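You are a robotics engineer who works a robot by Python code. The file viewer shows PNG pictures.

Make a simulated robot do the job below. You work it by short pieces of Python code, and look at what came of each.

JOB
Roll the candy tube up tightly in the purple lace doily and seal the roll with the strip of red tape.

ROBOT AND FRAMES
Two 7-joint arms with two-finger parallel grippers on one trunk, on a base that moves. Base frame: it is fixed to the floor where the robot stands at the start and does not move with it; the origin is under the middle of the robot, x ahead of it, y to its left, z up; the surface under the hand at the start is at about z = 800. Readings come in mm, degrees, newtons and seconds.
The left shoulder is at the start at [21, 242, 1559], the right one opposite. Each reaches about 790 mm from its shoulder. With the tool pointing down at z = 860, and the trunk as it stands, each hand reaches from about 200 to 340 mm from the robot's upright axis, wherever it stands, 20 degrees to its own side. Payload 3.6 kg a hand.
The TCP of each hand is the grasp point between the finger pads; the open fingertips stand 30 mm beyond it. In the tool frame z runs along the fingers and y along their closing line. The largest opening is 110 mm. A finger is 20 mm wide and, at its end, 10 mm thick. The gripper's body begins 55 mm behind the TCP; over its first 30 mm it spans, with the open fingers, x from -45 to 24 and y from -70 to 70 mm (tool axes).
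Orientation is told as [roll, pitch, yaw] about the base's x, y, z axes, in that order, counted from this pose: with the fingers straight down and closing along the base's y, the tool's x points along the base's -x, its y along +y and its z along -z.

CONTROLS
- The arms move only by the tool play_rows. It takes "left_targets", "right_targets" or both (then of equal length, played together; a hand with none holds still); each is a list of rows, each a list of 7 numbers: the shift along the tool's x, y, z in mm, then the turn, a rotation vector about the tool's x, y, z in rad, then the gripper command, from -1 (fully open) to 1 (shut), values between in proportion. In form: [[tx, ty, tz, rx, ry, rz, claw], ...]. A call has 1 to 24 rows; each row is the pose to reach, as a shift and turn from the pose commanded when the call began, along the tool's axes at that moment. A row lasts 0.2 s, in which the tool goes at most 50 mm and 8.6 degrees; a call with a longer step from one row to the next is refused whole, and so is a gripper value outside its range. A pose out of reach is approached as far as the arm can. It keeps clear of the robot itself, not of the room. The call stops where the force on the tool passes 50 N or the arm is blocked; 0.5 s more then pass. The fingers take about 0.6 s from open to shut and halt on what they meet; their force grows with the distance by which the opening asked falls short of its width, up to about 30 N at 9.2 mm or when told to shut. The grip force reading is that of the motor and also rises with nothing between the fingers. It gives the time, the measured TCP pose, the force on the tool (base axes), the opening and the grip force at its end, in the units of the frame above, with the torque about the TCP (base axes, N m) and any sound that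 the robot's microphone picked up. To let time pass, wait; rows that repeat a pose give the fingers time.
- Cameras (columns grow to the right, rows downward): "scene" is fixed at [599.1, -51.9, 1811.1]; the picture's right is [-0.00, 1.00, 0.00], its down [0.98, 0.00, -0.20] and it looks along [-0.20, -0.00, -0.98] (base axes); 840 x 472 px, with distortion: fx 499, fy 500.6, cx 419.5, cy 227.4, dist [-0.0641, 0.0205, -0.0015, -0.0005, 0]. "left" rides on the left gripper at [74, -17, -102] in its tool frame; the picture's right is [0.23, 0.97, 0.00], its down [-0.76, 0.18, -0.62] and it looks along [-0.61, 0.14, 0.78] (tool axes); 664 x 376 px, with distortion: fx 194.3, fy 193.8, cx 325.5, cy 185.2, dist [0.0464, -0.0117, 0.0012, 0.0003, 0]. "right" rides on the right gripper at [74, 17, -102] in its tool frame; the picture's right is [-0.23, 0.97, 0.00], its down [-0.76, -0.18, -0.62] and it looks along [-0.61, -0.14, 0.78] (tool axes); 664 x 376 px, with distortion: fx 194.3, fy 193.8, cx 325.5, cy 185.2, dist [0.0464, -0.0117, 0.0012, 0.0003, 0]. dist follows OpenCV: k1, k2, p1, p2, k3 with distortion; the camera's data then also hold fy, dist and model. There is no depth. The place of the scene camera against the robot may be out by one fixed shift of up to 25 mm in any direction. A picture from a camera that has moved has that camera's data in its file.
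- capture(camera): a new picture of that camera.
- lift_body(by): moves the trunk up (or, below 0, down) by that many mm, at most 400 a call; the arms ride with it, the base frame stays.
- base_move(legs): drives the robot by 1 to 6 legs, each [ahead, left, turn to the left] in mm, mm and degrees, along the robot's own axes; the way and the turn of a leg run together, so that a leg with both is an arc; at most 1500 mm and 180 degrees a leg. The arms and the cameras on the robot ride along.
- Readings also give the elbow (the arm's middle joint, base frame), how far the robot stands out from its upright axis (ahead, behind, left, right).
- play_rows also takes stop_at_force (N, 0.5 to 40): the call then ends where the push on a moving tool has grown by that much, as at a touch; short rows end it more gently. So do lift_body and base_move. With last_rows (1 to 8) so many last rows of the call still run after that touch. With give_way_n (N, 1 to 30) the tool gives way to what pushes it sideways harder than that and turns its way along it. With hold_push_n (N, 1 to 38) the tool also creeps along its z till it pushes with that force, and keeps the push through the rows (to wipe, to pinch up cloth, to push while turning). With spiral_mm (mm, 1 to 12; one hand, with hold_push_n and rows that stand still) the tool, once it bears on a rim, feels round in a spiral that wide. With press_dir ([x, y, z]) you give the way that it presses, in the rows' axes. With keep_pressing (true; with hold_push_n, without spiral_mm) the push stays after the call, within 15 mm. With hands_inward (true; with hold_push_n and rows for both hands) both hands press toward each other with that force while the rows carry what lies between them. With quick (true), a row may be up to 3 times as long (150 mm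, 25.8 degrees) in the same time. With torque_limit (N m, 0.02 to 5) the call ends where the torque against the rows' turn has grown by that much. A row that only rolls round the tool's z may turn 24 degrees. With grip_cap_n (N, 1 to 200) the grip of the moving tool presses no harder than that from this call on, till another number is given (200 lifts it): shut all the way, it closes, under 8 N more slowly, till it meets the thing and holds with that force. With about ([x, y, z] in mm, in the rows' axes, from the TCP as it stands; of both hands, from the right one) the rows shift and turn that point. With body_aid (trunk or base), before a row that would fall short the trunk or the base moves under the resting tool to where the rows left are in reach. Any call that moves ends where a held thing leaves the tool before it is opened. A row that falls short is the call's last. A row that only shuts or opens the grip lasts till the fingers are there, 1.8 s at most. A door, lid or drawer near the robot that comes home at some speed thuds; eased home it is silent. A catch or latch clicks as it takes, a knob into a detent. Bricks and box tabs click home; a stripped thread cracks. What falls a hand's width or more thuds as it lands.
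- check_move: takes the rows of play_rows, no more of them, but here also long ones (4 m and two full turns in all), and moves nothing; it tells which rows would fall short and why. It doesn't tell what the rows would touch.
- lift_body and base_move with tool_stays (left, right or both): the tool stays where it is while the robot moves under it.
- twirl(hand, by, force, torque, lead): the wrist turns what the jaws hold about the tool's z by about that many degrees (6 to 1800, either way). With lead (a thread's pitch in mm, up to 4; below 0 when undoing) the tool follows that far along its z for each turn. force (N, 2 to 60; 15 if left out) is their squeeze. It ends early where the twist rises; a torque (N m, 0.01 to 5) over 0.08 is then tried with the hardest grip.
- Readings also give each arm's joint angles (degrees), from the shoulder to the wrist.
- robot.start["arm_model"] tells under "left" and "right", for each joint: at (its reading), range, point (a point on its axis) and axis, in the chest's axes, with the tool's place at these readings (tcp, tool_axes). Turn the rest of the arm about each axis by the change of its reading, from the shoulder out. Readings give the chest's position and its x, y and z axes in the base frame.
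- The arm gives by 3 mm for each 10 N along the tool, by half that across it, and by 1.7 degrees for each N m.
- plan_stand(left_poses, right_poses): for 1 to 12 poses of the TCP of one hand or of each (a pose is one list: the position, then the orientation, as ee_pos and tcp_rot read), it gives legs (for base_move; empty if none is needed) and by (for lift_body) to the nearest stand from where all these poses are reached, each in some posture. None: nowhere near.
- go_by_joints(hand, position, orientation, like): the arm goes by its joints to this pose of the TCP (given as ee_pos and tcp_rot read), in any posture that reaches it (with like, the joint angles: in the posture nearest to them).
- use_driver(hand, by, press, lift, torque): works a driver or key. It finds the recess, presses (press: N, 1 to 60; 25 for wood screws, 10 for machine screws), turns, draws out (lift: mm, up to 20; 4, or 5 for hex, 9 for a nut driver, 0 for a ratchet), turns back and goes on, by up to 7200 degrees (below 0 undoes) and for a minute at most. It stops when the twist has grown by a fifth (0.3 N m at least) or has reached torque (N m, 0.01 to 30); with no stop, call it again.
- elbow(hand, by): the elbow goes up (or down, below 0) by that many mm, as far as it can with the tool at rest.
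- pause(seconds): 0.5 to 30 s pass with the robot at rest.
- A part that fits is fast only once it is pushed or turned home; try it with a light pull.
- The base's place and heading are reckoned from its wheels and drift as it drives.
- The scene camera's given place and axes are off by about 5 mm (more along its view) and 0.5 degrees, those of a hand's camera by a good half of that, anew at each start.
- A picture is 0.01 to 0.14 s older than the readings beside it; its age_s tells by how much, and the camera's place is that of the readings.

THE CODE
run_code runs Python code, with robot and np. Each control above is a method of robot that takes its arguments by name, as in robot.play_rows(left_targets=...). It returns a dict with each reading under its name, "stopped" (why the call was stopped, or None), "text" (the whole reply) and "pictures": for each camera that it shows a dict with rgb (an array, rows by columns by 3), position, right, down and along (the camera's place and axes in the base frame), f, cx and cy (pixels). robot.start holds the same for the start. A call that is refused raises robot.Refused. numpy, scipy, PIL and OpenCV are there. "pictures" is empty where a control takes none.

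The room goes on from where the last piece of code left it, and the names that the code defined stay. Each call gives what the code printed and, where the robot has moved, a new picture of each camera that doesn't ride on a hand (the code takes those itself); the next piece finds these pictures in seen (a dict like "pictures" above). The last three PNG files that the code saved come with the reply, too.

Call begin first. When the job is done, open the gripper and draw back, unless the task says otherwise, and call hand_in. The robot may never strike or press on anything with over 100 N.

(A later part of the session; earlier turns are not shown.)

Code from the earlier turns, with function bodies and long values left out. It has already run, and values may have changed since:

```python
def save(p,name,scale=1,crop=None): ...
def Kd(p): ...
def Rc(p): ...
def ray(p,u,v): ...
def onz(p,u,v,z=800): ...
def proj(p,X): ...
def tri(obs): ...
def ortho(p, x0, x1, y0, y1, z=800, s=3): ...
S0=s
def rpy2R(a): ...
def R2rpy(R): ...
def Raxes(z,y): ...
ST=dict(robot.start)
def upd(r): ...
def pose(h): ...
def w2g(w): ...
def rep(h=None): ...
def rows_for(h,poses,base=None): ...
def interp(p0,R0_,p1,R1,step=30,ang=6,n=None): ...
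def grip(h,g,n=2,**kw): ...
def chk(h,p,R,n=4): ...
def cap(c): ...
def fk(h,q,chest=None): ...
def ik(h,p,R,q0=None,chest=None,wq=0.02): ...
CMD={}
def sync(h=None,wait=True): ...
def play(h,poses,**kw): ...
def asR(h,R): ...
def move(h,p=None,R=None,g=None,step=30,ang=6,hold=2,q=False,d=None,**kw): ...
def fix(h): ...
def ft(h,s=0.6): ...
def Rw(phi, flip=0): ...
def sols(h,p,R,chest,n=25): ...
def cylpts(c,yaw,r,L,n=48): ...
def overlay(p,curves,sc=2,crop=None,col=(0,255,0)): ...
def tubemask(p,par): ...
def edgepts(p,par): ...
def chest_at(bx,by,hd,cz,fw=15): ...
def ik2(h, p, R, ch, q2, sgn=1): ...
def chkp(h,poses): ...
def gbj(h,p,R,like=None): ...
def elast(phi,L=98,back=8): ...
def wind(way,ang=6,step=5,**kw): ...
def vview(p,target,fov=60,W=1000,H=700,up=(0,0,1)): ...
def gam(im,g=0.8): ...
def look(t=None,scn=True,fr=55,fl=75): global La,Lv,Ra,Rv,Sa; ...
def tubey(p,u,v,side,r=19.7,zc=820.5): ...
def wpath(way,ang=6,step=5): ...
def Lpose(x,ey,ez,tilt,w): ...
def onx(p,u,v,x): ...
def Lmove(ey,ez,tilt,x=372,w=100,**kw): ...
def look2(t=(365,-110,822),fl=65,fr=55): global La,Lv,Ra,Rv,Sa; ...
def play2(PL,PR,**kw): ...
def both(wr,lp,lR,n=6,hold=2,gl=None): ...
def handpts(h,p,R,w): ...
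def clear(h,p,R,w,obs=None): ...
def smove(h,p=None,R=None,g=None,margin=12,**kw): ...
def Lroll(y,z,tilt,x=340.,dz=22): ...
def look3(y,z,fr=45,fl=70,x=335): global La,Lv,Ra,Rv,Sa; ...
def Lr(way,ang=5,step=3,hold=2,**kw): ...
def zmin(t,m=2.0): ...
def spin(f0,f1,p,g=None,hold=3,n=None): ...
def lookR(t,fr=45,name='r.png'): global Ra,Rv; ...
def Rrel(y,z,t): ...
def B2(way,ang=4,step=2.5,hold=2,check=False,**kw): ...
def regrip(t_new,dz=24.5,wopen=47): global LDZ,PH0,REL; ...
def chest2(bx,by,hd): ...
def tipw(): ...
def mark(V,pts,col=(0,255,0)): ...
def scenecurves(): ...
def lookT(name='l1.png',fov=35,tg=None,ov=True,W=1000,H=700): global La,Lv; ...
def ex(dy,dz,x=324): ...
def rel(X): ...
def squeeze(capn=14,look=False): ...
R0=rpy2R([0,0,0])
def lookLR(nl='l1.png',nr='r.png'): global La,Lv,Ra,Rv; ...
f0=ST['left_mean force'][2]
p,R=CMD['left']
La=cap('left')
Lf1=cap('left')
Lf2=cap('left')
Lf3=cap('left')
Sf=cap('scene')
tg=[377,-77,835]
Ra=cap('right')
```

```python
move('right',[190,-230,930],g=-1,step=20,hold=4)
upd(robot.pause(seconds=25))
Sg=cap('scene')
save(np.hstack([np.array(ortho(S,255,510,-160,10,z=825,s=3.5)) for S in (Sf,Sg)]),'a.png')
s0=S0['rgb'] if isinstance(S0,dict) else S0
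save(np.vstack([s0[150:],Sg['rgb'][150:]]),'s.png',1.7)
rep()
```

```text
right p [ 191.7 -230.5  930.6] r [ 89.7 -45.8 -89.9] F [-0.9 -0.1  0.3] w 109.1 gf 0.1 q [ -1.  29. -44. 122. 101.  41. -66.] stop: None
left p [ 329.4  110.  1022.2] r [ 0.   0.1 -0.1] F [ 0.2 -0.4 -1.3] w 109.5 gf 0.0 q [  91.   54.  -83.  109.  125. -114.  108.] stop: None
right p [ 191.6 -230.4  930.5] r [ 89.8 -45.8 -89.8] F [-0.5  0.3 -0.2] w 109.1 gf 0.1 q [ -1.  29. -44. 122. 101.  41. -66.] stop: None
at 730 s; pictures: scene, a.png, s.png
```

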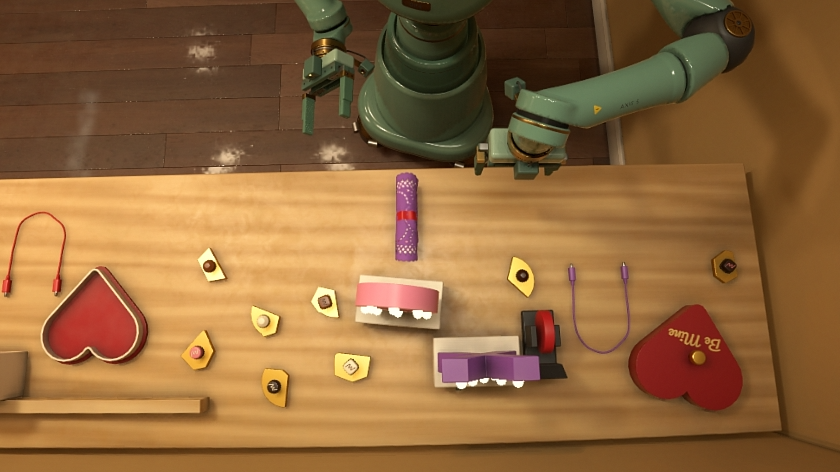

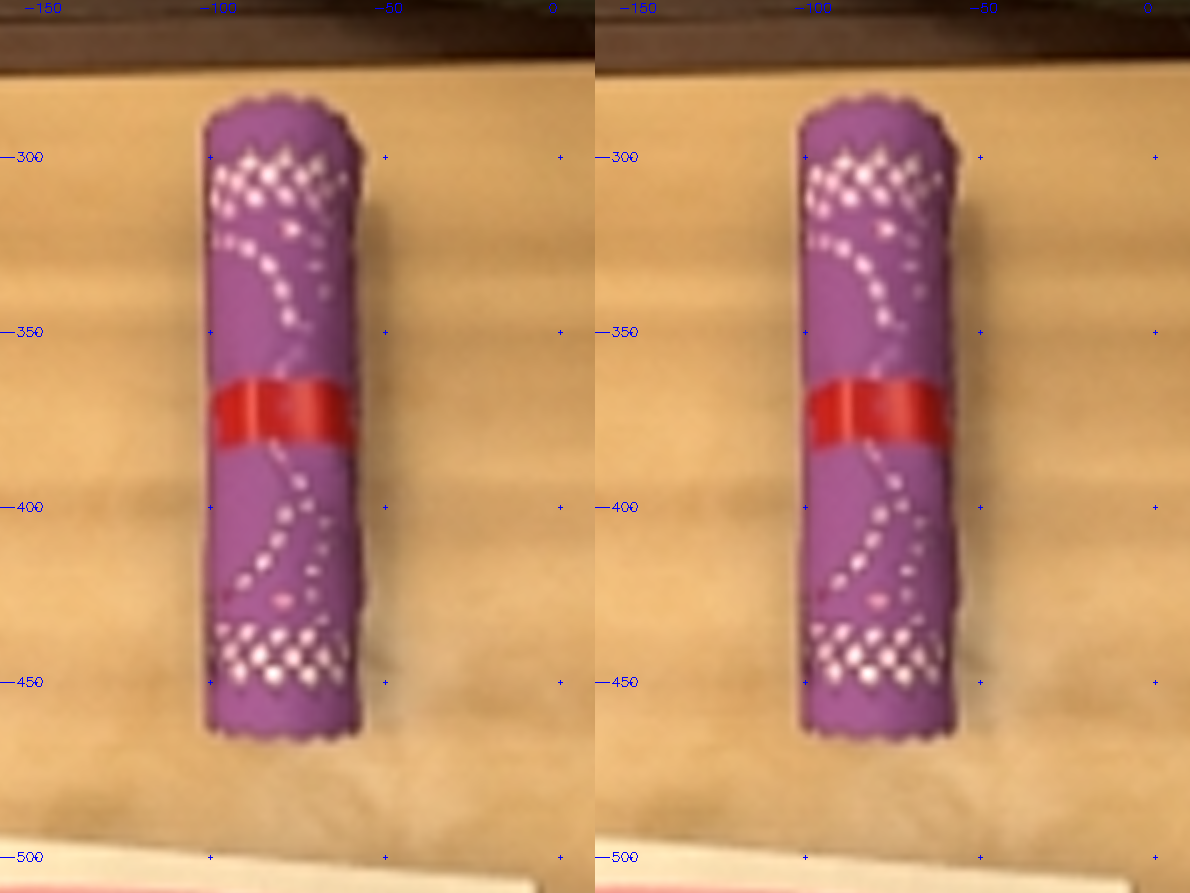

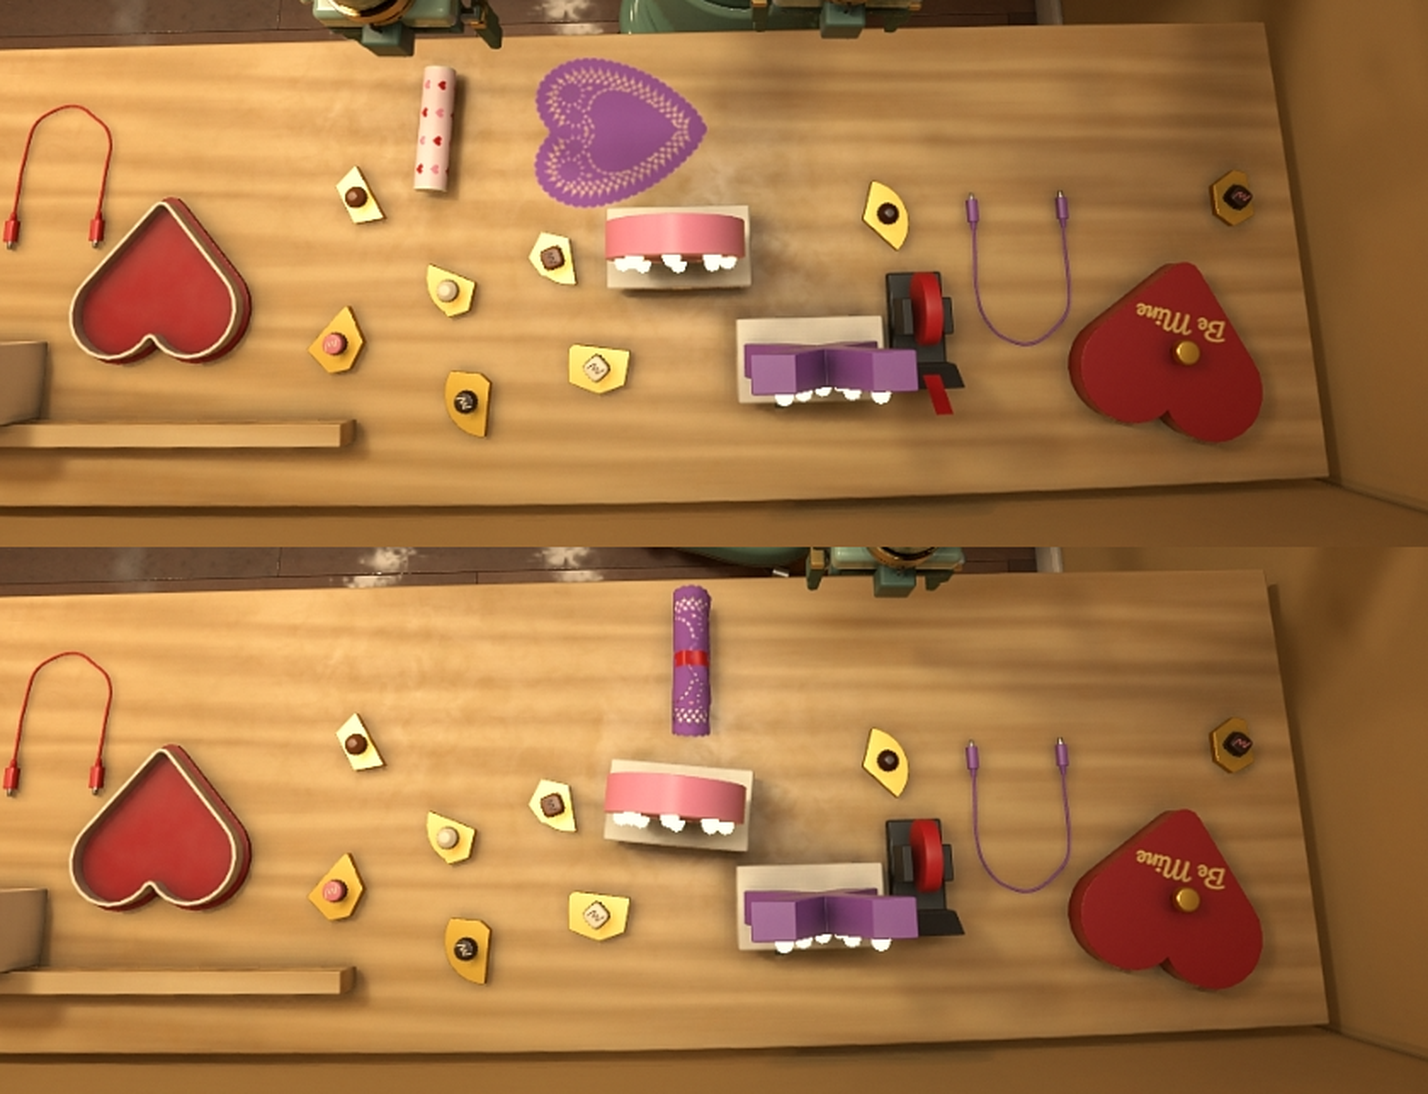

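Request:
hand_in()

```text
Handed in.
```

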